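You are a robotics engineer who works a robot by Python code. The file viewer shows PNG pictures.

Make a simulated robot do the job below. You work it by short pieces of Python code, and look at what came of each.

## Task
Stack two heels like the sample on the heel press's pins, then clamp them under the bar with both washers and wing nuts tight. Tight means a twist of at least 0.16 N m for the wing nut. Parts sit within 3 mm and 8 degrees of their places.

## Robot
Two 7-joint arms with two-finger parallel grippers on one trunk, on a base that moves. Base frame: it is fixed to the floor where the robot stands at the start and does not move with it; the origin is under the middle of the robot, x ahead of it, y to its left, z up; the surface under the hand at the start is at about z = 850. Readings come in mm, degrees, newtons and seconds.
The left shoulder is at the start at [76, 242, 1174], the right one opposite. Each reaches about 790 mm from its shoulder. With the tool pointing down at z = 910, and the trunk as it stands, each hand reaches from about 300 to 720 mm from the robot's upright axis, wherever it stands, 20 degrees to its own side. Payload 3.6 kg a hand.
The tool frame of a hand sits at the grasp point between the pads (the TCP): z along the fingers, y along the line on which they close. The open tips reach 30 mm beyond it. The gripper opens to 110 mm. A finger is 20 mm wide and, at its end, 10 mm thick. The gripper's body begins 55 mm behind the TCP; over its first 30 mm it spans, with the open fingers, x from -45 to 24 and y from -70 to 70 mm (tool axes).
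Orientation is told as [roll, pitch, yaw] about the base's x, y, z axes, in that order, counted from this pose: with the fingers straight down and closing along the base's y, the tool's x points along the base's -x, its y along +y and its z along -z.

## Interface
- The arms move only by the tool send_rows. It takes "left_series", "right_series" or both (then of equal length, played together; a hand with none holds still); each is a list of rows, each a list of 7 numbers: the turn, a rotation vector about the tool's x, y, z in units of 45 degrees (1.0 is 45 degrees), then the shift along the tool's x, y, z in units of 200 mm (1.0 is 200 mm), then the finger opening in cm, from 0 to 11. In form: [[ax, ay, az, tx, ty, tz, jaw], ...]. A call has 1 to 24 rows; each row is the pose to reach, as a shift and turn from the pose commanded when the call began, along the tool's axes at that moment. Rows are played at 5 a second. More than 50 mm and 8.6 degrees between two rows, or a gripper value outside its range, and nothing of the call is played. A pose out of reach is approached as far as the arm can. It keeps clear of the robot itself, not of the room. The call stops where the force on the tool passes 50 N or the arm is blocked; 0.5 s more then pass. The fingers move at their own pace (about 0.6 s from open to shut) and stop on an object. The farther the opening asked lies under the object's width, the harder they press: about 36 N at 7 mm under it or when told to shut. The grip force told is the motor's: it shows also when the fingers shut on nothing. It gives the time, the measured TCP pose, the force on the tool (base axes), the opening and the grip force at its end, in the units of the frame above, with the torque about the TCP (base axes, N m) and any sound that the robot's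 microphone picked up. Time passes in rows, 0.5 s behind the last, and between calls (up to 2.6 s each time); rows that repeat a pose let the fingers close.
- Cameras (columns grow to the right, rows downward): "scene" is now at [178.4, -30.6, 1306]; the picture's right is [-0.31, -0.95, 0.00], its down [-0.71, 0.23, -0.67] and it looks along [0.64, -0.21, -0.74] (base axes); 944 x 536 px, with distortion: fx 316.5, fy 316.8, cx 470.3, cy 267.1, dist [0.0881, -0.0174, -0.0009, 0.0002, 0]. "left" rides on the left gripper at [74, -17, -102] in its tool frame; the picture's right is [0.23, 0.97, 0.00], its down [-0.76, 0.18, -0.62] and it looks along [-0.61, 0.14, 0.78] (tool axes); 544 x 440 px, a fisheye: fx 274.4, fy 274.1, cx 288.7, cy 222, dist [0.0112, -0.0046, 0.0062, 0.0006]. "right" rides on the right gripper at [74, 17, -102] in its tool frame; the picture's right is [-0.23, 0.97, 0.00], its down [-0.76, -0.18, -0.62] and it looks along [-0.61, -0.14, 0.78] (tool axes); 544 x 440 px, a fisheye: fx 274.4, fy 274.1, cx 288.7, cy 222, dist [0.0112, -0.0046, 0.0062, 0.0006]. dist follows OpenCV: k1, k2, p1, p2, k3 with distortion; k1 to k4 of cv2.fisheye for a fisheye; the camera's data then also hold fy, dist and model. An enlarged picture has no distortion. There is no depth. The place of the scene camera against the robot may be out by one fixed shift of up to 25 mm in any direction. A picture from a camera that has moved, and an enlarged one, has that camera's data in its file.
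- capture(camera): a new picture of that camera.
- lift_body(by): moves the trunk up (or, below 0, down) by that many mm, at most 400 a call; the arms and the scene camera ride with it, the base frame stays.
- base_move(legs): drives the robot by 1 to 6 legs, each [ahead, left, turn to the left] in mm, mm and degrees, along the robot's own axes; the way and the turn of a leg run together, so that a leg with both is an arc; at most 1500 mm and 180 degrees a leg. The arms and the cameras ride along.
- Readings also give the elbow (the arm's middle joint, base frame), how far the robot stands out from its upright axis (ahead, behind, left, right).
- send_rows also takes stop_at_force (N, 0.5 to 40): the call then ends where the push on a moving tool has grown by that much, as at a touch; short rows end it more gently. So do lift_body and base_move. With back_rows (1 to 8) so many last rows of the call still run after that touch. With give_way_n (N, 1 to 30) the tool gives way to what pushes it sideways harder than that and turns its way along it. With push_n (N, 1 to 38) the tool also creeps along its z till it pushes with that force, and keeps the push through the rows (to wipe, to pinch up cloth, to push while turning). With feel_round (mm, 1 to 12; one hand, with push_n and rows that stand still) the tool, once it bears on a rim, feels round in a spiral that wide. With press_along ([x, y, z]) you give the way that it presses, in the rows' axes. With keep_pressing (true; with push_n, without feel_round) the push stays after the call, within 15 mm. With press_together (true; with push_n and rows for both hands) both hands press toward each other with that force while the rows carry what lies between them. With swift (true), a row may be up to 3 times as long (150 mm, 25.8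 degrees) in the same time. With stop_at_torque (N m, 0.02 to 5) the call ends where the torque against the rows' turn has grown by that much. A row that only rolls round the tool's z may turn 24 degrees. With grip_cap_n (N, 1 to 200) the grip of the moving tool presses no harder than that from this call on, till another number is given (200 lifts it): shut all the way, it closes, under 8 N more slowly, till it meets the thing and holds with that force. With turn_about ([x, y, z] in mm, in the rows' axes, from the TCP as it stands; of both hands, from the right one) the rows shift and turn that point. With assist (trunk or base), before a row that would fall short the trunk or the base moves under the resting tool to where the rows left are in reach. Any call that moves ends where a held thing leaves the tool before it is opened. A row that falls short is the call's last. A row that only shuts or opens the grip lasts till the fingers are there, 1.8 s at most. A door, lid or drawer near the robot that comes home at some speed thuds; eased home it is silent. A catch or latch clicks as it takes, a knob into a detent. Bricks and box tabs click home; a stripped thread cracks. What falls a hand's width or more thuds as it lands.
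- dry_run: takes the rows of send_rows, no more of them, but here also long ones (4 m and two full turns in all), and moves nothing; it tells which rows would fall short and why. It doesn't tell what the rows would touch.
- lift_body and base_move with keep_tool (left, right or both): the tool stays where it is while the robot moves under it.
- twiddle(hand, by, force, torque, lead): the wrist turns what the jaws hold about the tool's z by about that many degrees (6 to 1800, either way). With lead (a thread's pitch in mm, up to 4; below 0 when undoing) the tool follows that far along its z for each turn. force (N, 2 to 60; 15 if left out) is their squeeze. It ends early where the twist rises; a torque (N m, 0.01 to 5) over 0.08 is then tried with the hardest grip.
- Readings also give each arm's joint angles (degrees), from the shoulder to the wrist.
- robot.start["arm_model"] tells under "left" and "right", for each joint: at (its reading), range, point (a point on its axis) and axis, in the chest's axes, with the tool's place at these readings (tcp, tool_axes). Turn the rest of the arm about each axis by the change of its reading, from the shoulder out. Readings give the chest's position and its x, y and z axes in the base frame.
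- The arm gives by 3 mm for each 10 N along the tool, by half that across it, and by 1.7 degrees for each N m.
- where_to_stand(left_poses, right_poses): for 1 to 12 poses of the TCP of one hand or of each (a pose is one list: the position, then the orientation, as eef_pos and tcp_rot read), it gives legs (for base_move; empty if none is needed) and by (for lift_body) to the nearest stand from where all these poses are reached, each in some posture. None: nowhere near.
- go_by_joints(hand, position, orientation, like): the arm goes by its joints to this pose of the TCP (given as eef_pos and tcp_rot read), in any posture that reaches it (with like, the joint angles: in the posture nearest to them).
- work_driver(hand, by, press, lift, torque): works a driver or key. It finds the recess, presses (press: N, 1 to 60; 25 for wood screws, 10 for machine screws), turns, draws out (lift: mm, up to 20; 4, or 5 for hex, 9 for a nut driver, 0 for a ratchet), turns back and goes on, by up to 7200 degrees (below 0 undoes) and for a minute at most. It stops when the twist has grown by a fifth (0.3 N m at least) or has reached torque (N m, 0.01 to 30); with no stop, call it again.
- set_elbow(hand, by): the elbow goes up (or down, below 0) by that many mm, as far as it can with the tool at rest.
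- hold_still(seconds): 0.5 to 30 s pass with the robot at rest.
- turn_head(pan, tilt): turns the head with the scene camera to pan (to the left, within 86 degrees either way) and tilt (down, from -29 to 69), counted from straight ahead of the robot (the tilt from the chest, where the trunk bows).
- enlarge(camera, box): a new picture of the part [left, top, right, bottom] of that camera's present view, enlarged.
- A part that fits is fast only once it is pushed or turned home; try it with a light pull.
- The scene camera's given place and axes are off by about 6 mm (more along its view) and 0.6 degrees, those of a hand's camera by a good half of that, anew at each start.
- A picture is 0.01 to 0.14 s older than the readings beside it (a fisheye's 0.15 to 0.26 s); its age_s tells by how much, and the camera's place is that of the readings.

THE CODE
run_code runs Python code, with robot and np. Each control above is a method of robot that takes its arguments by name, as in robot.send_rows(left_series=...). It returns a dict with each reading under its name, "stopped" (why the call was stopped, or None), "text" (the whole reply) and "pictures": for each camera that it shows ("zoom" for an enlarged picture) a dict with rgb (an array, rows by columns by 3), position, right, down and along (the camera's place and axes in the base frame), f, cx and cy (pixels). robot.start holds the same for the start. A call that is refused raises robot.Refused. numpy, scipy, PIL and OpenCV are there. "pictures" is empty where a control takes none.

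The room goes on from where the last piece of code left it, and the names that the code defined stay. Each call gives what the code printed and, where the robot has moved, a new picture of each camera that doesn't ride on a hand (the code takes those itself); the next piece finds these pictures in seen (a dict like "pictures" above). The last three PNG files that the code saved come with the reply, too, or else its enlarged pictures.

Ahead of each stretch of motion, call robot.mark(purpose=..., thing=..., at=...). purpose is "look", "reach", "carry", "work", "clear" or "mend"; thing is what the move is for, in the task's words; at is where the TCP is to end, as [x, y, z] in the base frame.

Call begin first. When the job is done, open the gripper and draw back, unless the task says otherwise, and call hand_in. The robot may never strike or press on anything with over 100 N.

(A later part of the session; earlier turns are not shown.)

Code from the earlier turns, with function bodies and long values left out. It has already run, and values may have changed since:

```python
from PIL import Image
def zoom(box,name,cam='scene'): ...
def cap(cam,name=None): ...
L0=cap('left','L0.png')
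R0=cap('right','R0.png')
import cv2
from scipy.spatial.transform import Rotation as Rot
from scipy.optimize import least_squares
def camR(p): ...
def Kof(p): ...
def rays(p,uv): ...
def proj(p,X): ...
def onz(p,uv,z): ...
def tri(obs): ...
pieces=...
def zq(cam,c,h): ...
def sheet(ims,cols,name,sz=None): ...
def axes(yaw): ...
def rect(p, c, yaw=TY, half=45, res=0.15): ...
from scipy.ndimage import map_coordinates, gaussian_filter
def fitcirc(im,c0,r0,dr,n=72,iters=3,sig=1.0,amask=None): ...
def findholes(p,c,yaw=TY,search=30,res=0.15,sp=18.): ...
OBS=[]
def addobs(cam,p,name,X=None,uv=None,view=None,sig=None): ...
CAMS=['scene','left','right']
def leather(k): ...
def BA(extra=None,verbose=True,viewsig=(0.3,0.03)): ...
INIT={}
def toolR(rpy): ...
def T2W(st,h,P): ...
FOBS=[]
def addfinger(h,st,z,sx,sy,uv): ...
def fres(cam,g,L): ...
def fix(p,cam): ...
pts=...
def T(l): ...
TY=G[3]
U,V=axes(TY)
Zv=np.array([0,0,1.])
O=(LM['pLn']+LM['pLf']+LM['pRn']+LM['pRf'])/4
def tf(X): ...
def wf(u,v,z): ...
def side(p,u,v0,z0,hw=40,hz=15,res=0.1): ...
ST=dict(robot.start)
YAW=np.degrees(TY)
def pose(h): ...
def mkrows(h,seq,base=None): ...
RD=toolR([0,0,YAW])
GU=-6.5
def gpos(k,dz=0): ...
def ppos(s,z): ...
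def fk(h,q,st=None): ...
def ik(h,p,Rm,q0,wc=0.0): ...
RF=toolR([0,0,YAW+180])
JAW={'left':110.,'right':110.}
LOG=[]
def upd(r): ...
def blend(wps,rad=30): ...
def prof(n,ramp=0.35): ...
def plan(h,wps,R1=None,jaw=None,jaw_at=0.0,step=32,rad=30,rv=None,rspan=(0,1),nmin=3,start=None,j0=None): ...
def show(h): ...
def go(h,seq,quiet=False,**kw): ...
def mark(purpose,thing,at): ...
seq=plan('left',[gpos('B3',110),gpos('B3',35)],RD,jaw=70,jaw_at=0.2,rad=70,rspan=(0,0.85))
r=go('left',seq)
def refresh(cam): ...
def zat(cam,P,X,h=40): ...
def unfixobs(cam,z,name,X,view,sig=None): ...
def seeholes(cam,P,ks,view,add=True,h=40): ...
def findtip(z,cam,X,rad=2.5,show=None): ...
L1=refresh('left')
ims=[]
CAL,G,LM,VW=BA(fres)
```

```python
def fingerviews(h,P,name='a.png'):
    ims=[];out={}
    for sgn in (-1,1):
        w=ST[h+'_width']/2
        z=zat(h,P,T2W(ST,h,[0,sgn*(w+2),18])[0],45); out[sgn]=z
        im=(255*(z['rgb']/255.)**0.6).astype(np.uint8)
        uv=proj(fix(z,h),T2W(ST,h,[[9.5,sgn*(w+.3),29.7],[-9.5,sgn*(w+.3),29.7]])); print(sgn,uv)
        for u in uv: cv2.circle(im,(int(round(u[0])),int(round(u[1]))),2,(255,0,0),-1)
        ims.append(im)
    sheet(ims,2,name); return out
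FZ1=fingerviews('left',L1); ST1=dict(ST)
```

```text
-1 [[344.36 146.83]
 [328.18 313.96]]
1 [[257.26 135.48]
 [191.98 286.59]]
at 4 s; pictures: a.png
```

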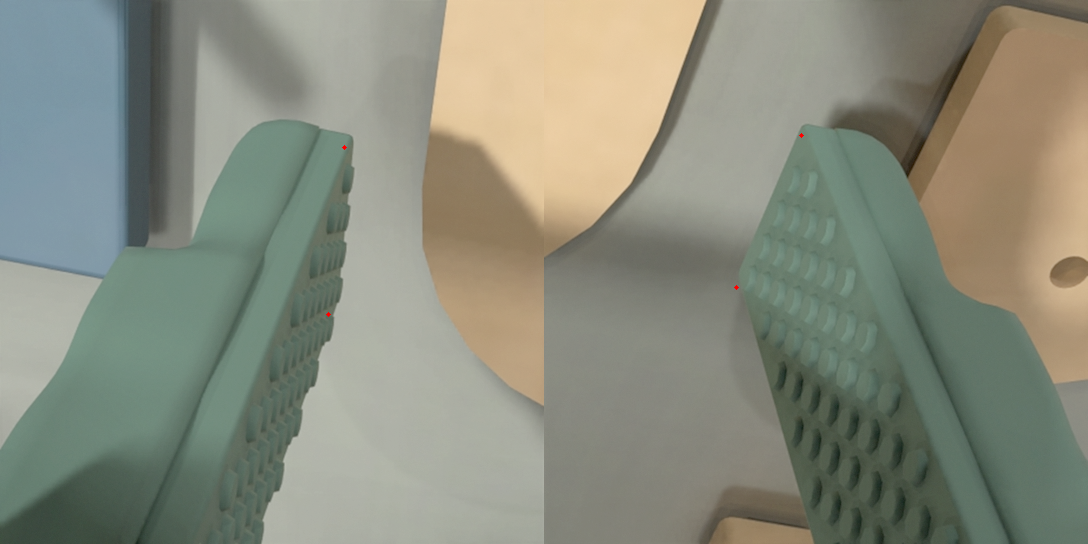

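```python
addfinger('left',ST1,FZ1[-1],1,-1,(352,137)); addfinger('left',ST1,FZ1[1],1,1,(260,125)); addfinger('left',ST1,FZ1[1],-1,1,(195,283))
def BA(fsig=1e-5,viewsig=(0.3,0.03),verbose=True,spsig=10,fing=(1,1,1),extra=None):
    global CAL,G,LM,VW,FING,FK
    pk=list(pieces); names=sorted({o['name'] for o in OBS}); other=[n for n in names if n[:-1] not in pk]
    views=sorted({o['view'] for o in OBS}); allnames=[k+s for k in pk for s in 'fn']+other
    ci=np.array([CAMS.index(o['cam']) for o in OBS]); vi=np.array([views.index(o['view']) for o in OBS]); li=np.array([allnames.index(o['name']) for o in OBS])
    PO=np.array([o['pos'] for o in OBS]); RO=np.array([o['R'] for o in OBS]); DC=np.array([o['dc'] for o in OBS]); SG=np.array([o['sig'] or .12 for o in OBS])
    fci=np.array([CAMS.index(o['cam']) for o in FOBS]); FP=np.array([o['pos'] for o in FOBS]); FR=np.array([o['R'] for o in FOBS]); FD=np.array([o['dc'] for o in FOBS])
    TP=np.array([o['tp'] for o in FOBS]); TR=np.array([o['tR'] for o in FOBS]); FS=np.array([[o['sx'],o['sy'],o['w']] for o in FOBS])
    isl=np.array([leather(k) for k in pk]); no=len(other); nv=len(views)
    def un(x): return x[:18].reshape(3,6),x[18:21],x[21:24],x[24:28],x[28:76].reshape(16,3),x[76:76+3*no].reshape(-1,3),x[76+3*no:].reshape(-1,6)
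    def lms(g,pc,ot):
        c=np.c_[pc[:,:2],np.where(isl,g[0],g[1])]; a=g[3]+pc[:,2]; d=np.c_[np.cos(a),np.sin(a),0*a]*g[2]/2
        return c,np.r_[np.stack([c+d,c-d],1).reshape(-1,3),ot]
    def scale(D,k):
        th=np.arccos(D[:,2])*(1+k); n=D[:,:2]/np.linalg.norm(D[:,:2],axis=1)[:,None]; return np.c_[n*np.sin(th)[:,None],np.cos(th)]
    def perp(X,P,Rm,D,e):
        pos=P+np.einsum('nij,nj->ni',Rm,e[:,:3]); d=np.einsum('nij,nj->ni',Rm,Rot.from_rotvec(np.radians(e[:,3:])).apply(D))
        w=X-pos; return w-d*(w*d).sum(1)[:,None]
    def parts(x):
        cam,k,fg,g,pc,ot,vw=un(x); c,L=lms(g,pc,ot)
        r1=perp(L[li],PO,RO,scale(DC,k[ci]),cam[ci]+vw[vi])
        X=TP+np.einsum('nij,nj->ni',TR,np.c_[FS[:,0]*(10+fg[0]),FS[:,1]*(FS[:,2]/2+fg[1]),0*FS[:,0]+30+fg[2]])
        return r1,perp(X,FP,FR,scale(FD,k[fci]),cam[fci])
    def res(x):
        cam,k,fg,g,pc,ot,vw=un(x); r1,r2=parts(x)
        r=[(r1/SG[:,None]).ravel(),r2.ravel()/0.3,cam[0]/[15,15,18,.6,.6,.6],(cam[1:]/[3,3,6,.35,.35,.35]).ravel(),k/fsig,(fg-[-.3,.3,-.2])/np.array(fing),pc[:,2]/0.01,(vw/([viewsig[0]]*3+[viewsig[1]]*3)).ravel(),[(g[2]-17)/spsig]]
        return np.concatenate(r)
    x0=np.r_[np.concatenate([CAL[c] for c in CAMS]),np.zeros(6),G,np.array([[*LM[k][:2],0] for k in pk]).ravel(),np.array([LM.get(n,INIT.get(n)) for n in other]).ravel(),np.zeros(6*nv)]
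    s=least_squares(res,x0,x_scale='jac',method='lm')
    cam,k,fg,g,pc,ot,vw=un(s.x); c,L=lms(g,pc,ot)
    CAL=dict(zip(CAMS,cam)); G=g; LM=dict(zip(allnames,L)); LM.update(zip(pk,c)); VW=dict(zip(views,vw)); FING=fg; FK=k
    if verbose:
        sd=np.sqrt(np.diag(np.linalg.inv(s.jac.T@s.jac))); print('cost',round(2*s.cost,1))
        for j,cn in enumerate(CAMS): print(cn,cam[j],'+-',sd[6*j:6*j+6])
        print('k%',k*100,sd[18:21]*100,'finger',fg,sd[21:24]); print('zl,zb,sp,yaw',np.array([*g[:3],np.degrees(g[3])]),sd[24:27])
        r1,r2=parts(s.x); e=np.linalg.norm(r1,axis=1)
        for j,v in enumerate(views): print(v,(vi==j).sum(),'rms %.3f max %.2f'%(np.sqrt((e[vi==j]**2).mean()),e[vi==j].max()),vw[j])
        print('finger res',np.linalg.norm(r2,axis=1))
BA(fsig=0.01); print(); BA()
```

```text
cost 76.1
scene [ 2.94 -1.44 28.94  0.15 -0.12 -0.39] +- [0.64 0.87 1.64 0.05 0.07 0.05]
left [-0.8   1.25 -1.93  0.07  0.02  0.29] +- [0.21 0.65 1.56 0.07 0.06 0.05]
right [ 0.39 -4.15  7.5  -0.29  0.05 -0.24] +- [0.29 0.64 1.43 0.07 0.08 0.06]
k% [ 0.23  0.03 -0.07] [0.2  0.1  0.17] finger [-0.5  -0.69 -0.58] [0.13 0.45 0.95]
zl,zb,sp,yaw [866.44 868.47  17.11 -12.75] [1.64 1.65 0.04]
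left0 21 rms 0.073 max 0.15 [ 0.3   0.02  0.31 -0.    0.   -0.01]
left1 12 rms 0.036 max 0.07 [ 0.07  0.51 -0.56 -0.01  0.01  0.01]
right0 30 rms 0.074 max 0.22 [-0.44 -0.4   0.35  0.01 -0.01 -0.01]
scene0 38 rms 0.077 max 0.22 [ 0.   -0.    0.01  0.   -0.   -0.  ]
finger res [0.54 0.34 0.67 0.69 0.27 0.24 0.38 0.6  0.67 0.62 0.38]

cost 80.6
scene [ 2.88 -1.56 27.47  0.13 -0.11 -0.38] +- [0.62 0.86 1.37 0.05 0.06 0.05]
left [-0.71  1.32 -1.94  0.1  -0.01  0.31] +- [0.2  0.64 1.54 0.06 0.06 0.05]
right [ 0.38 -4.09  7.82 -0.26  0.05 -0.23] +- [0.22 0.63 1.4  0.06 0.06 0.06]
k% [ 0.  0. -0.] [0. 0. 0.] finger [-0.51 -0.72 -0.58] [0.13 0.45 0.95]
zl,zb,sp,yaw [866.52 868.53  17.1  -12.77] [1.63 1.64 0.04]
left0 21 rms 0.070 max 0.11 [ 0.36  0.06  0.37 -0.    0.   -0.01]
left1 12 rms 0.038 max 0.07 [ 0.05  0.49 -0.67 -0.01  0.01  0.01]
right0 30 rms 0.068 max 0.18 [-0.49 -0.38  0.41  0.01 -0.01 -0.01]
scene0 38 rms 0.076 max 0.18 [ 0.   -0.    0.01  0.   -0.   -0.  ]
finger res [0.52 0.33 0.7  0.7  0.27 0.27 0.43 0.62 0.69 0.61 0.38]
at 4 s; pictures: none, as the robot has not moved
```

```python
print(L1['age_s'],L1['position'])
upd(robot.hold_still(seconds=0.5)); L2=refresh('left'); show('left'); print(L2['age_s'],L2['position'])
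seeholes('left',L2,['B3','A3','A2','A1','B2','B1'],'left2',add=False)
```

```text
0.21 [ 459.3   63.6 1029.8]
left t 4.1 tf [ 26.31 200.41 930.4 ] rot [0.0, 0.0, -12.6] w 69.9 gf 0.0 F [-0.2, 0.4, 0.2] M [0.01, -0.02, 0.0] stop None
0.189 [ 459.3   63.7 1029.9]
B3 0.82 [-0.25 -0.07] [-0.18 -0.07] [2.55, 2.56] True
A3 0.84 [ 0.09 -0.18] [ 0.2  -0.19] [2.56, 2.57] True
A2 0.91 [ 0.13 -0.48] [ 0.21 -0.48] [2.54, 2.55] True
A1 0.94 [ 0.12 -0.91] [ 0.2  -0.88] [2.5, 2.5] True
B2 0.9 [-0.35 -0.59] [-0.25 -0.58] [2.55, 2.55] True
B1 0.95 [-0.25 -0.84] [-0.17 -0.83] [2.52, 2.52] True
at 4 s; pictures: scene, 091_zoom.png, 092_zoom.png, 093_zoom.png
```

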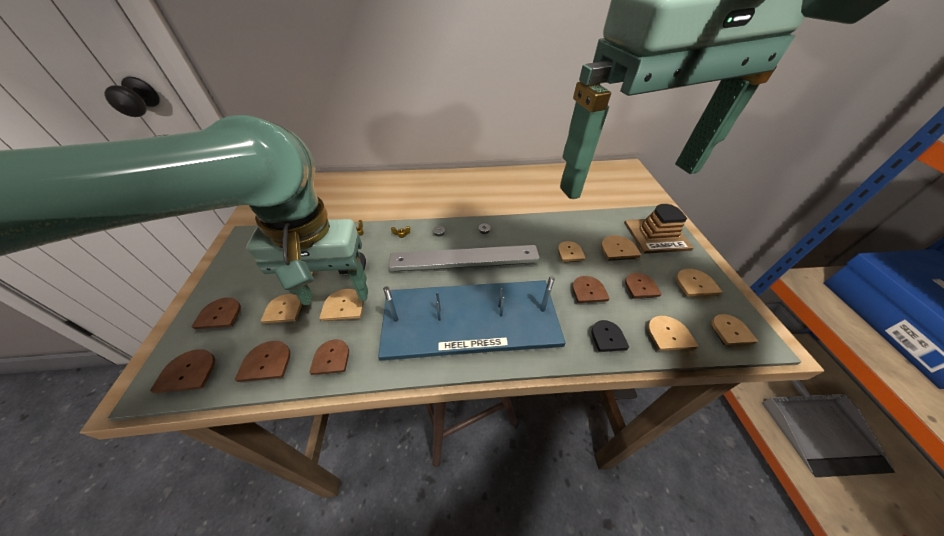

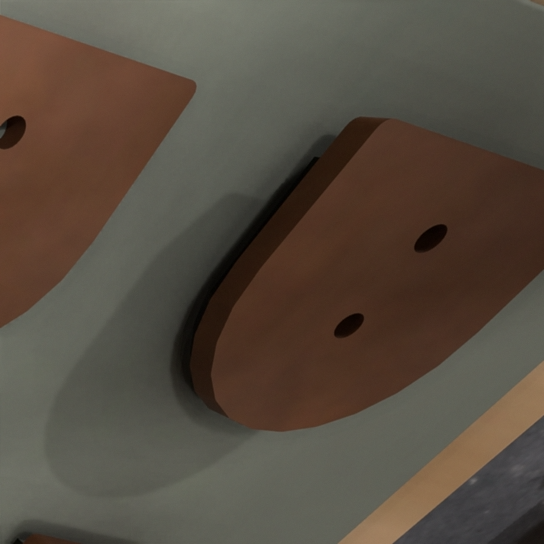

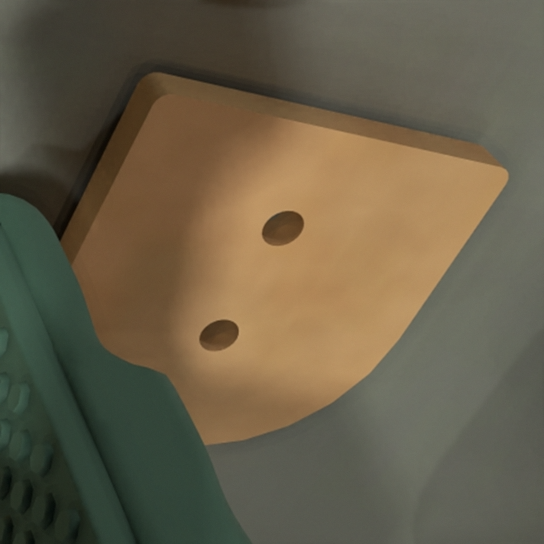

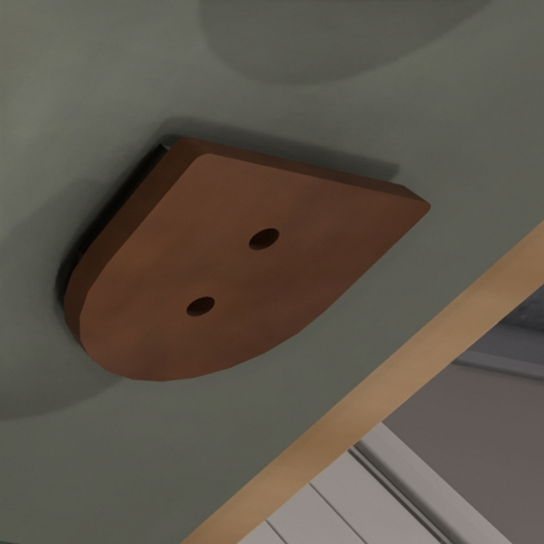

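```python
S1=refresh('scene'); print(S1['position'],S1['along'])
SF={}
ims=[]
for h in ('left','right'):
    for sgn in (-1,1):
        w=ST[h+'_width']/2
        z=zat('scene',S1,T2W(ST,h,[0,sgn*(w+3),22])[0],30); SF[h,sgn]=z
        im=(255*(z['rgb']/255.)**0.6).astype(np.uint8)[:,204:740].copy()
        uv=proj(fix(z,'scene'),T2W(ST,h,[[9.5,sgn*(w+FING[1]),30+FING[2]],[-9.5,sgn*(w+FING[1]),30+FING[2]]]))-[204,0]; print(h,sgn,uv.tolist())
        for u in uv: cv2.circle(im,(int(round(u[0])),int(round(u[1]))),2,(255,0,0),-1)
        ims.append(im)
sheet(ims,2,'a.png'); ST2=dict(ST)
```

```text
[ 178.5  -30.7 1306. ] [ 0.64 -0.21 -0.74]
left -1 [[248.55537643803189, 343.72885199296536], [265.1866666164283, 254.75260727764848]]
left 1 [[292.78118127430525, 347.22653352332014], [320.853668260228, 255.83917189980153]]
right -1 [[279.49154586364875, 393.0880457825358], [148.76000000415047, 300.9051211372764]]
right 1 [[336.5760879483207, 385.5965205631561], [237.02409056192937, 280.1951767535928]]
at 4 s; pictures: a.png
```

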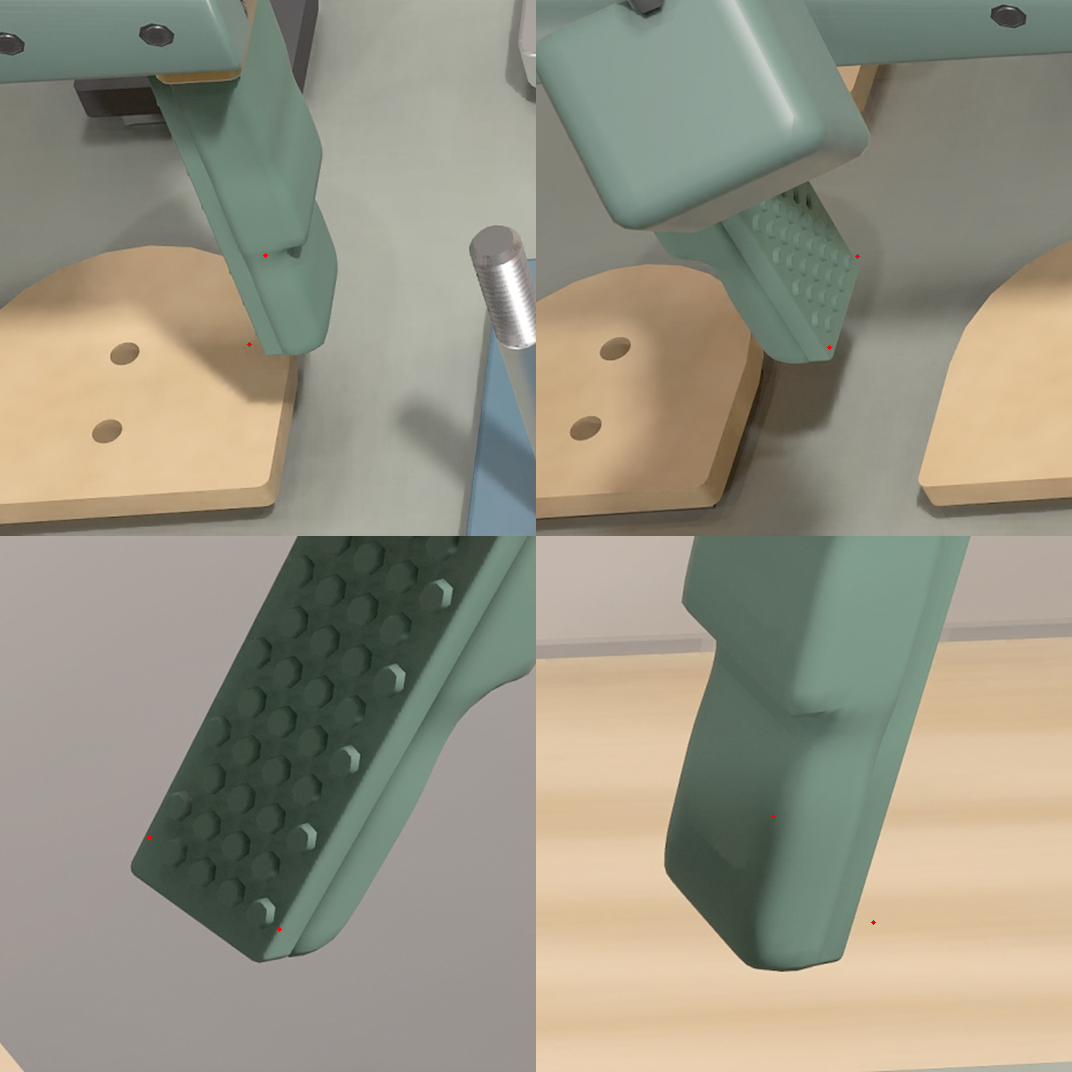

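```python
def addfingerS(h,st,z,sx,sy,uv,tview,Rc):
    d=rays(z,uv)[0]; Rm=camR(z)
    FOBS.append(dict(cam='scene',pos=np.array(z['position'],float),R=Rm,dc=Rm.T@d,tp=np.array(st[h+'_eef_pos']),tR=toolR(st[h+'_tcp_rot']),w=st[h+'_width'],sx=sx,sy=sy,tview=tview,Rc=Rc))
for h,sx,sy,uv in (('left',1,-1,(266,353)),('left',1,1,(295,358)),('left',-1,1,(321,260)),('right',1,-1,(260,425)),('right',-1,-1,(132,332)),('right',1,1,(305,424))):
    addfingerS(h,ST2,SF[h,sy],sx,sy,(uv[0]+204,uv[1]),'left1' if h=='left' else 'right0',camR(L1) if h=='left' else camR(R0))
def BA(fsig=1e-5,viewsig=(0.5,0.05),verbose=True,spsig=10,fing=(1,1,1)):
    global CAL,G,LM,VW,FING,FK
    pk=list(pieces); names=sorted({o['name'] for o in OBS}); other=[n for n in names if n[:-1] not in pk]
    views=sorted({o['view'] for o in OBS}); allnames=[k+s for k in pk for s in 'fn']+other
    ci=np.array([CAMS.index(o['cam']) for o in OBS]); vi=np.array([views.index(o['view']) for o in OBS]); li=np.array([allnames.index(o['name']) for o in OBS])
    PO=np.array([o['pos'] for o in OBS]); RO=np.array([o['R'] for o in OBS]); DC=np.array([o['dc'] for o in OBS]); SG=np.array([o['sig'] or .1 for o in OBS])
    fci=np.array([CAMS.index(o['cam']) for o in FOBS]); FP=np.array([o['pos'] for o in FOBS]); FR=np.array([o['R'] for o in FOBS]); FD=np.array([o['dc'] for o in FOBS])
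    TP=np.array([o['tp'] for o in FOBS]); TR=np.array([o['tR'] for o in FOBS]); FS=np.array([[o['sx'],o['sy'],o['w']] for o in FOBS])
    FV=np.array([views.index(o['tview']) if 'tview' in o else 0 for o in FOBS]); FC=np.array([o.get('Rc',np.zeros((3,3))) for o in FOBS])
    isl=np.array([leather(k) for k in pk]); no=len(other); nv=len(views)
    def un(x): return x[:18].reshape(3,6),x[18:21],x[21:24],x[24:28],x[28:76].reshape(16,3),x[76:76+3*no].reshape(-1,3),x[76+3*no:].reshape(-1,6)
    def lms(g,pc,ot):
        c=np.c_[pc[:,:2],np.where(isl,g[0],g[1])]; a=g[3]+pc[:,2]; d=np.c_[np.cos(a),np.sin(a),0*a]*g[2]/2
        return c,np.r_[np.stack([c+d,c-d],1).reshape(-1,3),ot]
    def scale(D,k):
        th=np.arccos(D[:,2])*(1+k); n=D[:,:2]/np.linalg.norm(D[:,:2],axis=1)[:,None]; return np.c_[n*np.sin(th)[:,None],np.cos(th)]
    def perp(X,P,Rm,D,e):
        pos=P+np.einsum('nij,nj->ni',Rm,e[:,:3]); d=np.einsum('nij,nj->ni',Rm,Rot.from_rotvec(np.radians(e[:,3:])).apply(D))
        w=X-pos; return w-d*(w*d).sum(1)[:,None]
    def parts(x):
        cam,k,fg,g,pc,ot,vw=un(x); c,L=lms(g,pc,ot)
        r1=perp(L[li],PO,RO,scale(DC,k[ci]),cam[ci]+vw[vi])
        X=TP+np.einsum('nij,nj->ni',TR,np.c_[FS[:,0]*(10+fg[0]),FS[:,1]*(FS[:,2]/2+fg[1]),0*FS[:,0]+30+fg[2]])+np.einsum('nij,nj->ni',FC,vw[FV,:3])
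        return r1,perp(X,FP,FR,scale(FD,k[fci]),cam[fci])
    def res(x):
        cam,k,fg,g,pc,ot,vw=un(x); r1,r2=parts(x)
        r=[(r1/SG[:,None]).ravel(),r2.ravel()/0.3,cam[0]/[15,15,18,.6,.6,.6],(cam[1:]/[3,3,6,.35,.35,.35]).ravel(),k/fsig,(fg-[-.3,.3,-.2])/np.array(fing),pc[:,2]/0.01,(vw/([viewsig[0]]*3+[viewsig[1]]*3)).ravel(),[(g[2]-17)/spsig]]
        return np.concatenate(r)
    x0=np.r_[np.concatenate([CAL[c] for c in CAMS]),np.zeros(6),G,np.array([[*LM[k][:2],0] for k in pk]).ravel(),np.array([LM.get(n,INIT.get(n)) for n in other]).ravel(),np.zeros(6*nv)]
    s=least_squares(res,x0,x_scale='jac',method='lm')
    cam,k,fg,g,pc,ot,vw=un(s.x); c,L=lms(g,pc,ot)
    CAL=dict(zip(CAMS,cam)); G=g; LM=dict(zip(allnames,L)); LM.update(zip(pk,c)); VW=dict(zip(views,vw)); FING=fg; FK=k
    if verbose:
        sd=np.sqrt(np.diag(np.linalg.inv(s.jac.T@s.jac))); print('cost',round(2*s.cost,1))
        for j,cn in enumerate(CAMS): print(cn,cam[j],'+-',sd[6*j:6*j+6])
        print('k%',k*100,sd[18:21]*100,'finger',fg,sd[21:24]); print('zl,zb,sp,yaw',np.array([*g[:3],np.degrees(g[3])]),sd[24:27])
        r1,r2=parts(s.x); e=np.linalg.norm(r1,axis=1)
        for j,v in enumerate(views): print(v,(vi==j).sum(),'rms %.3f max %.2f'%(np.sqrt((e[vi==j]**2).mean()),e[vi==j].max()),vw[j])
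        print('finger res',np.linalg.norm(r2,axis=1))
BA(fsig=0.01); print(); BA(viewsig=(1.5,0.15)); print(); BA()
```

```text
cost 87.7
scene [ 3.51 -2.97 24.14  0.18 -0.15 -0.33] +- [0.62 0.81 1.22 0.06 0.07 0.06]
left [-0.7   1.95 -6.61  0.11 -0.01  0.31] +- [0.22 0.63 0.92 0.08 0.07 0.06]
right [ 0.38 -3.69  3.32 -0.29  0.06 -0.2 ] +- [0.29 0.63 0.94 0.08 0.09 0.07]
k% [0.19 0.01 0.04] [0.18 0.1  0.15] finger [-0.18  0.88 -0.29] [0.09 0.16 0.94]
zl,zb,sp,yaw [871.26 873.26  17.07 -12.78] [1.16 1.16 0.04]
left0 21 rms 0.060 max 0.14 [ 0.54  0.03  0.59 -0.    0.    0.  ]
left1 12 rms 0.027 max 0.05 [-0.14  0.61 -1.06 -0.04  0.03  0.02]
right0 30 rms 0.069 max 0.22 [-0.47 -0.45  0.6   0.01 -0.03 -0.02]
scene0 38 rms 0.072 max 0.22 [ 0.05  0.37  0.41 -0.04  0.02 -0.04]
finger res [0.56 0.35 0.84 0.78 0.28 0.16 0.21 0.5  0.85 0.75 0.41 0.35 0.41 0.43 0.29 0.17 0.15]

cost 69.2
scene [ 3.32 -3.15 24.28  0.16 -0.19 -0.29] +- [1.31 1.35 1.64 0.11 0.11 0.09]
left [-0.61  1.88 -5.58  0.16 -0.04  0.27] +- [0.36 0.67 1.04 0.11 0.12 0.1 ]
right [ 0.26 -3.54  3.6  -0.24  0.11 -0.12] +- [0.44 0.69 0.98 0.14 0.14 0.11]
k% [ 0. -0. -0.] [0. 0. 0.] finger [-0.23  0.66 -0.31] [0.1  0.21 0.94]
zl,zb,sp,yaw [871.66 873.63  17.01 -12.76] [1.69 1.69 0.07]
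left0 21 rms 0.059 max 0.14 [ 0.13 -0.22  0.68 -0.01  0.02  0.03]
left1 12 rms 0.019 max 0.03 [-0.2   0.75 -2.03 -0.07  0.03  0.04]
right0 30 rms 0.068 max 0.22 [ 0.17 -0.55  1.2   0.   -0.03 -0.1 ]
scene0 38 rms 0.076 max 0.24 [-0.06  0.26  0.35 -0.05  0.05 -0.09]
finger res [0.54 0.28 0.66 0.59 0.26 0.15 0.17 0.33 0.83 0.83 0.52 0.35 0.29 0.53 0.18 0.22 0.16]

cost 89.7
scene [ 3.53 -3.09 23.21  0.16 -0.16 -0.33] +- [0.6  0.8  0.93 0.06 0.06 0.06]
left [-0.66  1.96 -6.47  0.12 -0.02  0.32] +- [0.21 0.63 0.91 0.07 0.06 0.06]
right [ 0.29 -3.62  3.41 -0.26  0.09 -0.19] +- [0.24 0.63 0.88 0.07 0.07 0.07]
k% [ 0. -0. -0.] [0. 0. 0.] finger [-0.19  0.84 -0.29] [0.09 0.15 0.94]
zl,zb,sp,yaw [871.23 873.23  17.06 -12.78] [1.15 1.16 0.04]
left0 21 rms 0.061 max 0.13 [ 0.55  0.02  0.68 -0.    0.01  0.  ]
left1 12 rms 0.028 max 0.06 [-0.1   0.58 -1.14 -0.04  0.02  0.02]
right0 30 rms 0.069 max 0.21 [-0.53 -0.4   0.61  0.01 -0.03 -0.02]
scene0 38 rms 0.077 max 0.22 [ 0.08  0.36  0.33 -0.04  0.02 -0.04]
finger res [0.55 0.34 0.84 0.77 0.28 0.17 0.23 0.5  0.85 0.74 0.41 0.37 0.4  0.43 0.26 0.17 0.16]
at 4 s; pictures: none, as the robot has not moved
```

```python
BA(viewsig=(1.2,0.1),spsig=0.02)
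def reframe():
    global TY,U,V,O,YAW,RD,RF
    TY=G[3]; U,V=axes(TY); O=(LM['pLn']+LM['pLf']+LM['pRn']+LM['pRf'])/4; O[2]=0; YAW=np.degrees(TY); RD=toolR([0,0,YAW]); RF=toolR([0,0,YAW+180])
reframe()
for n in pts: print(n,tf(LM[n]))
BIAS={'left':camR(L1)@VW['left1'][:3],'right':np.zeros(3)}   # true - reading
print(BIAS)
TIP=29.7
def gpos(k,dz=0): t=tf(LM[k]); return wf(t[0]+GU,t[1],G[0]-6-1+TIP+dz)
tgt=gpos('B3')-BIAS['left']; print(tf(tgt))
mark('reach','largest tan lift for the left heel',tgt)
seq=plan('left',[tgt],RD,step=14)
r=go('left',seq)
L3=refresh('left'); z=zat('left',L3,LM['B3'],90); Image.fromarray(z['rgb']).save('a.png')
z=zat('scene',refresh('scene'),LM['B3'],40); Image.fromarray(z['rgb']).save('b.png')
```

```text
cost 72.4
scene [ 3.23 -3.19 24.14  0.15 -0.18 -0.29] +- [1.02 1.13 1.23 0.09 0.09 0.08]
left [-0.64  1.88 -5.72  0.15 -0.04  0.29] +- [0.29 0.65 0.98 0.09 0.09 0.08]
right [ 0.32 -3.58  3.6  -0.25  0.1  -0.15] +- [0.34 0.66 0.93 0.11 0.11 0.1 ]
k% [ 0. -0. -0.] [0. 0. 0.] finger [-0.22  0.68 -0.31] [0.09 0.17 0.94]
zl,zb,sp,yaw [871.74 873.7   17.   -12.77] [1.33 1.34 0.02]
left0 21 rms 0.059 max 0.14 [ 0.15 -0.2   0.76 -0.    0.01  0.02]
left1 12 rms 0.020 max 0.04 [-0.21  0.75 -1.95 -0.05  0.02  0.03]
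right0 30 rms 0.068 max 0.22 [ 0.11 -0.54  1.1   0.01 -0.02 -0.06]
scene0 38 rms 0.077 max 0.24 [ 0.01  0.3   0.41 -0.04  0.04 -0.08]
finger res [0.53 0.28 0.7  0.63 0.27 0.15 0.15 0.38 0.84 0.81 0.49 0.36 0.32 0.5  0.2  0.22 0.18]
pLn [ -8.55  48.06 918.59]
pLf [  8.44  47.97 918.51]
pRn [ -8.4  -48.   918.35]
pRf [  8.51 -48.03 918.56]
sL_ [ -2.77 114.95 949.78]
sR_ [  -2.33 -114.95  949.55]
{'left': array([-0.63, -0.21,  1.99]), 'right': array([0., 0., 0.])}
[ 26.01 200.39 892.45]
left t 5.7 tf [ 24.88 199.67 892.1 ] rot [0.0, 0.0, -13.0] w 69.9 gf 0.0 F [-0.6, 0.6, 0.2] M [-0.01, -0.04, -0.03] stop None
  >> left joints allow a turn about the tool's z of: [260.0, -120.0]
at 6 s; pictures: scene, a.png, b.png
```

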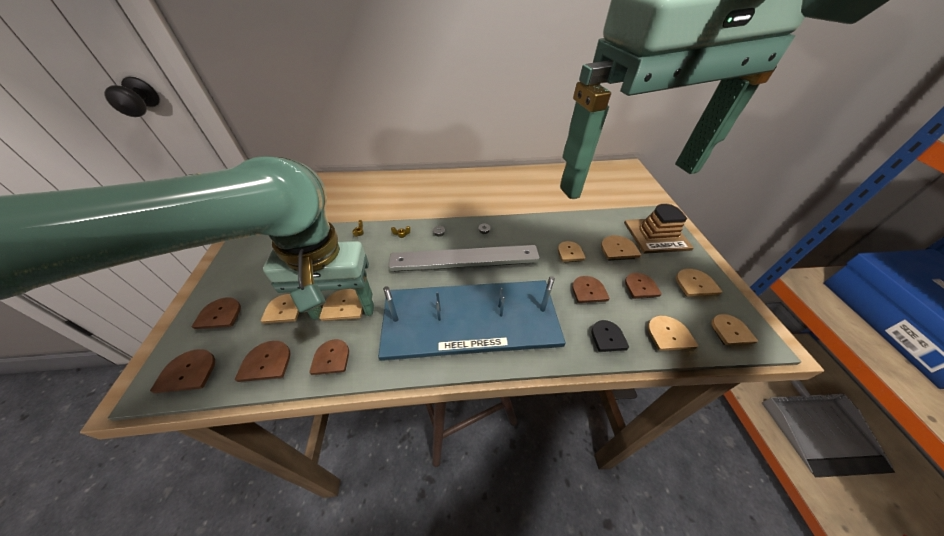

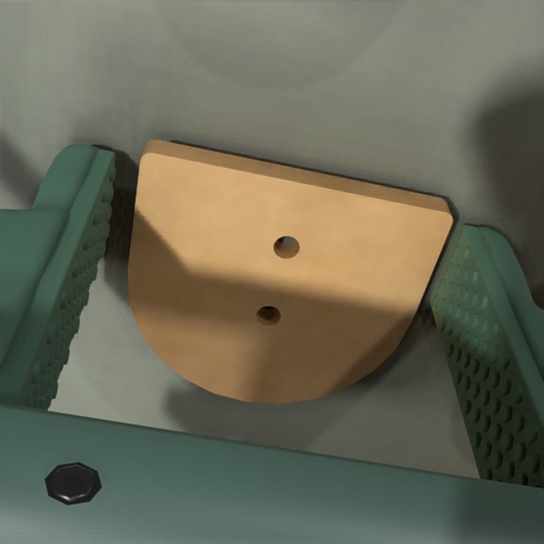

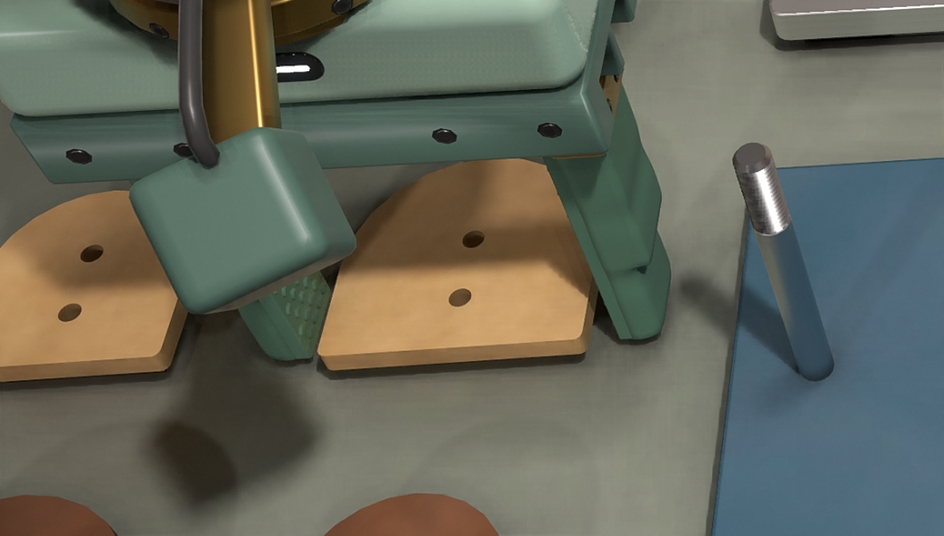

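```python
seeholes('left',L3,['B3','A3','A2','A1','B2','B1'],'left3',h=45)
BA(viewsig=(1.2,0.1),spsig=0.02); reframe()
for v,P in (('left0',L0),('left1',L1),('left3',L3),('right0',R0)): print(v,(camR(P)@VW[v][:3])@np.array([U,V,Zv]).T,(camR(P)@VW[v][3:])@np.array([U,V,Zv]).T)
print(ST['left_joint angles'],fk('left',ST['left_joint angles'])[0],ST['left_eef_pos'],fk('left',ST1['left_joint angles'])[0],ST1['left_eef_pos'])
```

```text
B3 0.67 [-0.34  0.39] [-0.37  0.35] [2.55, 2.56] True
A3 0.85 [-0.42  0.2 ] [-0.42  0.17] [2.56, 2.57] True
A2 0.93 [-0.57  0.3 ] [-0.58  0.28] [2.52, 2.53] True
B2 0.87 [-0.5   0.39] [-0.52  0.37] [2.54, 2.55] True
B1 0.93 [-0.52  0.75] [-0.54  0.73] [2.51, 2.51] True
cost 74.2
scene [ 3.23 -3.14 24.11  0.15 -0.18 -0.3 ] +- [0.97 1.09 1.2  0.09 0.09 0.08]
left [-0.57  1.89 -5.7   0.15 -0.06  0.29] +- [0.26 0.64 0.98 0.08 0.08 0.08]
right [ 0.32 -3.58  3.61 -0.25  0.1  -0.16] +- [0.34 0.66 0.93 0.1  0.11 0.09]
k% [ 0. -0. -0.] [0. 0. 0.] finger [-0.22  0.68 -0.31] [0.09 0.17 0.94]
zl,zb,sp,yaw [871.72 873.69  17.   -12.76] [1.26 1.27 0.02]
left0 21 rms 0.060 max 0.14 [ 0.2  -0.28  0.69 -0.01  0.04  0.01]
left1 12 rms 0.017 max 0.03 [-0.17  0.67 -2.03 -0.06  0.05  0.02]
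left3 10 rms 0.029 max 0.05 [-0.13  0.18  0.19  0.01 -0.07  0.03]
right0 30 rms 0.068 max 0.22 [ 0.16 -0.57  1.06  0.01 -0.02 -0.06]
scene0 38 rms 0.076 max 0.24 [-0.01  0.32  0.37 -0.04  0.04 -0.08]
finger res [0.52 0.28 0.7  0.63 0.28 0.14 0.14 0.39 0.84 0.81 0.49 0.36 0.32 0.5  0.2  0.21 0.17]
left0 [ 0.11  0.27 -0.72] [0.04 0.01 0.02]
left1 [-0.69 -0.34  2.  ] [ 0.06 -0.05  0.02]
left3 [ 0.28 -0.07 -0.03] [-0.04  0.   -0.06]
right0 [ 0.21  0.16 -1.18] [-0.05  0.01  0.04]
[95.1, 16.6, -101.1, 79.7, 115.9, -92.3, 78.0] [533.49  63.99 892.99] [533.2, 64.4, 892.1] [534.65  64.08 930.24] [535.0, 64.7, 930.3]
at 6 s; pictures: 108_zoom.png, 109_zoom.png, 110_zoom.png
```

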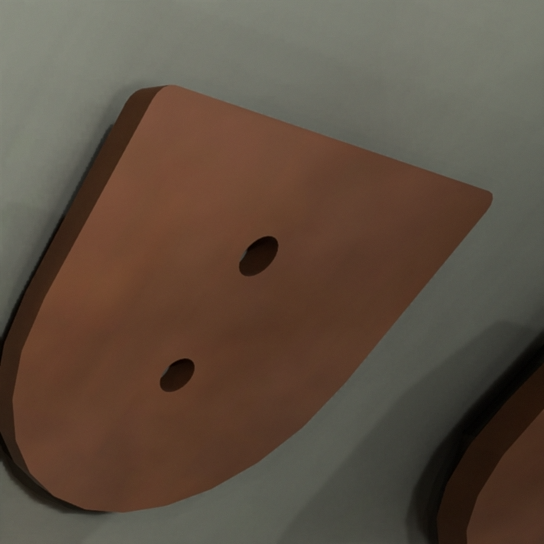

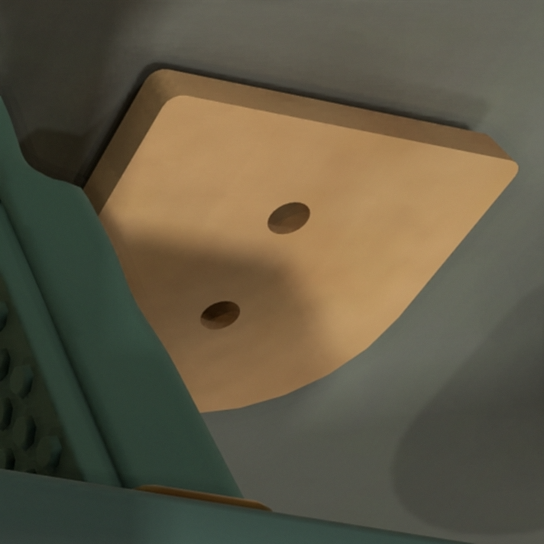

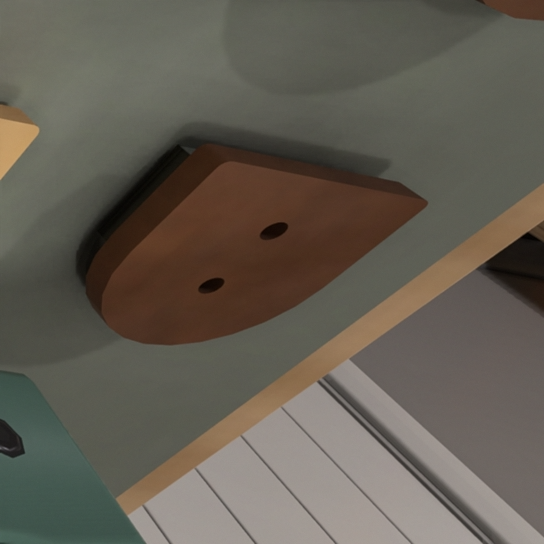

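```python
S3=refresh('scene'); print(S3['position'],S3['along'],S3['age_s'])
ims=[]; h='left'
for stx,Zs_ in ((ST2,[SF['left',-1],SF['left',1]]),(ST,None)):
  for i,sgn in enumerate((-1,1)):
    w=stx[h+'_width']/2
    z=Zs_[i] if Zs_ else zat('scene',S3,T2W(ST,h,[0,sgn*(w+3),22])[0],30)
    X=T2W(stx,h,[[10+FING[0],sgn*(w+FING[1]),30+FING[2]],[-10-FING[0],sgn*(w+FING[1]),30+FING[2]]])
    uv=proj(fix(z,'scene'),X); c=uv[0].round().astype(int)
    im=cv2.resize((255*(z['rgb']/255.)**0.6).astype(np.uint8)[c[1]-60:c[1]+60,c[0]-60:c[0]+60],None,fx=4,fy=4,interpolation=cv2.INTER_CUBIC)
    for dz,col in ((0,(255,0,0)),(2,(0,0,255))):
        u=(proj(fix(z,'scene'),X+[0,0,dz])[0]-c+60.5)*4; cv2.circle(im,(int(u[0]),int(u[1])),3,col,-1)
    ims.append(im)
sheet(ims,2,'a.png')
seeholes('scene',S3,['B3','A3','E1','F3'],'x',add=False)
L4=refresh('left'); print(L4['age_s']); seeholes('left',L4,['B3','A2','B1'],'x',add=False,h=45)
```

```text
[ 178.4  -30.6 1306. ] [ 0.64 -0.21 -0.74] 0.038
B3 0.91 [1.29 0.84] [1.2  0.86] [2.55, 2.56] True
A3 0.93 [0.91 0.9 ] [0.86 0.9 ] [2.56, 2.55] True
E1 0.95 [0.5  0.08] [0.46 0.09] [2.52, 2.53] True
F3 0.95 [0.13 0.3 ] [0.07 0.35] [2.55, 2.54] True
0.213
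B3 0.67 [-0.21  0.3 ] [-0.24  0.26] [2.55, 2.56] True
A2 0.93 [-0.38  0.23] [-0.4   0.21] [2.52, 2.53] True
B1 0.93 [-0.35  0.53] [-0.36  0.54] [2.51, 2.51] True
at 6 s; pictures: a.png
```

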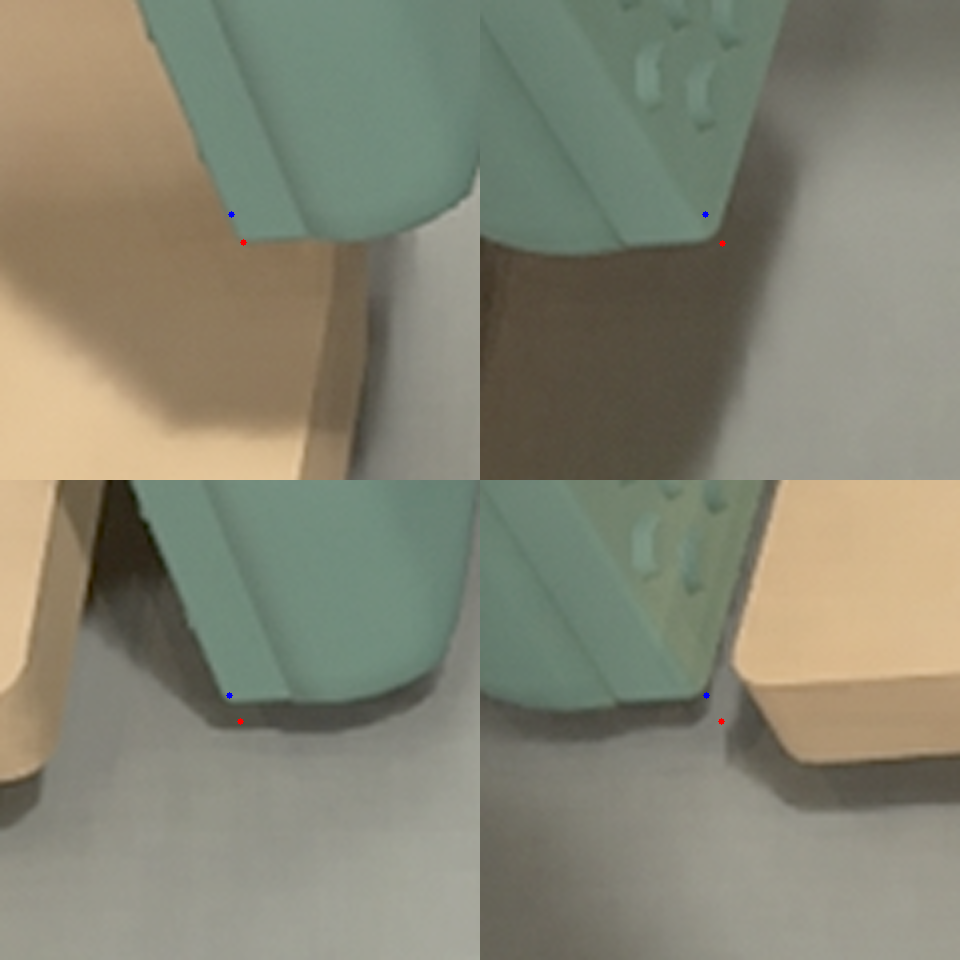

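```python
ST3=dict(ST)
for nm,P,stx,h in (('L0',L0,robot.start,'left'),('L1',L1,ST1,'left'),('L2',L2,ST2,'left'),('L3',L3,ST3,'left'),('L4',L4,ST3,'left'),('R0',R0,robot.start,'right')):
    Rt=toolR(stx[h+'_tcp_rot']); print(nm,Rt.T@(P['position']-np.array(stx[h+'_eef_pos'])),np.round(Rot.from_matrix(Rt.T@camR(P)).as_euler('xyz',degrees=True),2))
R1=refresh('right'); Rt=toolR(ST['right_tcp_rot']); print(Rt.T@(R1['position']-np.array(ST['right_eef_pos'])),np.round(Rot.from_matrix(Rt.T@camR(R1)).as_euler('xyz',degrees=True),2),R1['position'],ST['right_eef_pos'])
```

```text
L0 [  73.83  -17.77 -102.9 ] [-38.61  -0.03  76.91]
L1 [ 73.64 -17.59 -99.5 ] [-38.63   0.06  76.97]
L2 [ 73.66 -17.49 -99.5 ] [-38.62   0.05  76.96]
L3 [  73.96  -17.49 -102.5 ] [-38.57   0.14  76.94]
L4 [  73.96  -17.49 -102.5 ] [-38.57   0.14  76.94]
R0 [  73.    17.3 -102.7] [-38.45   0.02 103.15]
[  73.18   17.4  -102.57] [-38.52   0.04 103.16] [ 325.8 -239.8 1257.3] [398.8, -257.2, 1154.6]
at 6 s; pictures: none, as the robot has not moved
```

```python
MOUNT={'left':(np.array([74,-17.,-102]),Rot.from_euler('xyz',[-38.6,0.05,76.95],degrees=True).as_matrix()),
       'right':(np.array([74,17.,-102]),Rot.from_euler('xyz',[-38.5,0.03,103.15],degrees=True).as_matrix())}
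def campose(h,stx):
    Rt=toolR(stx[h+'_tcp_rot']); return np.array(stx[h+'_eef_pos'])+Rt@MOUNT[h][0],Rt@MOUNT[h][1]
VST={'left0':robot.start,'right0':robot.start,'left1':ST1,'left3':ST3}
for o in OBS:
    if o['cam']!='scene': o['pos'],o['R']=campose(o['cam'],VST[o['view']])
for o in FOBS:
    if o['cam']!='scene':
        m=MOUNT[o['cam']]; o['pos']=o['tp']+o['tR']@m[0]; o['R']=o['tR']@m[1]
def remount(p,cam):
    if cam!='scene':
        pos,Rm=campose(cam,ST); p=dict(p); p['position']=pos; p['right'],p['down'],p['along']=Rm.T
    return p
def refresh(cam):
    r=robot.capture(camera=cam); upd({k:v for k,v in r.items() if k!='stopped'}); return remount(r['pictures'][cam],cam)
def zq(cam,c,h):
    r=robot.enlarge(camera=cam, box=[int(c[0]-h),int(c[1]-h),int(c[0]+h),int(c[1]+h)]); return remount(r['pictures']['zoom'],cam)
_BA=BA
import inspect
BA(viewsig=(0.4,0.07),spsig=0.1); reframe()
def vcorr(v,h):
    Rm=campose(h,VST[v])[1]; B=np.array([U,V,Zv]).T; return (Rm@VW[v][:3])@B,(Rm@VW[v][3:])@B
for v in VST: print(v,vcorr(v,v[:-1]),tf(VST[v][v[:-1]+'_eef_pos']))
print(tf(LM['B3']))
```

```text
cost 51.2
scene [ 3.47 -3.11 23.41  0.11 -0.13 -0.43] +- [0.55 0.78 0.87 0.06 0.06 0.06]
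left [-1.41  1.78 -6.77  0.12 -0.07  0.24] +- [0.21 0.62 0.89 0.07 0.06 0.06]
right [ 0.89 -2.41  3.2  -0.2   0.08 -0.21] +- [0.26 0.64 0.86 0.08 0.08 0.07]
k% [ 0. -0. -0.] [0. 0. 0.] finger [-0.21  0.95 -0.21] [0.09 0.15 0.94]
zl,zb,sp,yaw [872.62 874.59  17.01 -12.74] [1.1  1.1  0.03]
left0 21 rms 0.061 max 0.13 [ 0.22  0.16 -0.03 -0.01  0.01 -0.05]
left1 12 rms 0.032 max 0.06 [-0.12 -0.26 -0.01 -0.01  0.02  0.03]
left3 10 rms 0.036 max 0.06 [ 0.08  0.51 -0.31  0.   -0.01  0.08]
right0 30 rms 0.066 max 0.20 [-0.2  -0.33  0.4  -0.   -0.01 -0.04]
scene0 38 rms 0.077 max 0.24 [ 0.06  0.04  0.11  0.01 -0.01  0.02]
finger res [0.12 0.39 0.24 0.08 0.31 0.15 0.17 0.41 0.07 0.06 0.59 0.17 0.33 0.54 0.26 0.14 0.17]
left0 (array([-0.01,  0.25,  0.12]), array([-0.02, -0.02,  0.05])) [ -54.11  304.34 1207.7 ]
right0 (array([-0.01, -0.2 , -0.52]), array([-0.03, -0.  ,  0.03])) [ -34.66 -143.5  1154.2 ]
left1 (array([-0.18, -0.16, -0.16]), array([ 0.04,  0.  , -0.01])) [ 27.17 200.62 930.3 ]
left3 (array([0.18, 0.12, 0.56]), array([ 0.04,  0.01, -0.07])) [ 25.48 199.93 892.1 ]
[ 31.96 200.02 872.62]
at 6 s; pictures: none, as the robot has not moved
```

```python
TIP=29.8
CMD={'left':(np.array(ST['left_eef_pos'])+campose('left',ST)[1]@VW['left3'][:3],toolR(ST['left_tcp_rot'])),'right':pose('right')}
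def mpose(h): return np.array(ST[h+'_eef_pos'],float),toolR(ST[h+'_tcp_rot'])
def pose(h): return CMD[h]
def go(h,seq,quiet=False,gain=0.35,**kw):
    r=upd(robot.send_rows(**{h+'_series':mkrows(h,seq)},**kw)); LOG.append(r['text'])
    p,Rm=mpose(h)
    if r['stopped'] or kw.get('push_n') or kw.get('give_way_n') or 'short' in r['text']:
        CMD[h]=(p,Rm); d=None
        if not r['stopped']: JAW[h]=seq[-1][2]
    else:
        JAW[h]=seq[-1][2]
        pc,Rc=np.array(seq[-1][0],float),seq[-1][1]; d=p-pc; a=Rot.from_matrix(Rm@Rc.T).as_rotvec()
        CMD[h]=(pc+gain*d,Rot.from_rotvec(gain*a).as_matrix()@Rc)
    if not quiet:
        show(h)
        if d is not None: print('   read-cmd',d@np.array([U,V,Zv]).T,np.degrees(a)@np.array([U,V,Zv]).T)
    for line in r['text'].split('\n'):
        if not any(line.startswith(x) for x in ('time_s','left_','right_','trunk','robot x','stands','chest','head pan','left joints allow','right joints allow')) and line.strip(): print('  >>',line)
    return r
def show(h):
    p,Rm=mpose(h); print(h,'t',ST['time_s'],'tf',tf(p),'rot',ST[h+'_tcp_rot'],'w',ST[h+'_width'],'gf',ST[h+'_grip_force'],'F',ST[h+'_wrist_force'],'M',ST[h+'_moment'],'stop',ST['stopped'])
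g=gpos('B3'); print(tf(g))
r=go('left',[(g,RD,70),(g,RD,70),(g,RD,55)])
def inhand(h,k=None,name=None,ztop=None):
    P=refresh(h); zt=ztop if ztop is not None else TIP-1-(8 if k in('C3','F1') else 6)
    sg=1 if h=='left' else -1
    c=T2W(ST,h,[sg*GU,0,zt])[0]; z=zat(h,P,c,55); zf=fix(z,h)
    hs,sc=findholes(zf,c,yaw=TY,search=6,sp=17)
    a,b=hs[0][0],hs[1][0]; s=17/np.linalg.norm(a-b); C=zf['position']
    p,Rm=mpose(h); raw=[Rm.T@(x-p) for x in (a,b)]
    A,B=[Rm.T@(C+(x-C)*s-p) for x in (a,b)]
    print('holes in tool (assumed z)',raw[0],raw[1],' (by spacing)',A,B,'score %.2f'%sc,[round(float(x[1]),2) for x in hs])
    if name: Image.fromarray(z['rgb']).save(name)
    return np.array(raw),np.array([A,B])
H=inhand('left','B3','a.png')
```

```text
[ 25.46 200.02 895.42]
left t 6.9 tf [ 25.69 199.87 896.  ] rot [0.0, 0.0, -12.6] w 59.0 gf 21.0 F [-0.2, 0.0, 1.5] M [-0.02, 0.0, 0.03] stop None
   read-cmd [ 0.24 -0.15  0.58] [0.   0.   0.14]
holes in tool (assumed z) [-14.44  -0.21  22.8 ] [ 2.51 -0.15 22.8 ]  (by spacing) [-14.7   -0.16  23.18] [ 2.3  -0.1  23.18] score 0.72 [2.53, 2.54]
at 7 s; pictures: scene, a.png
```

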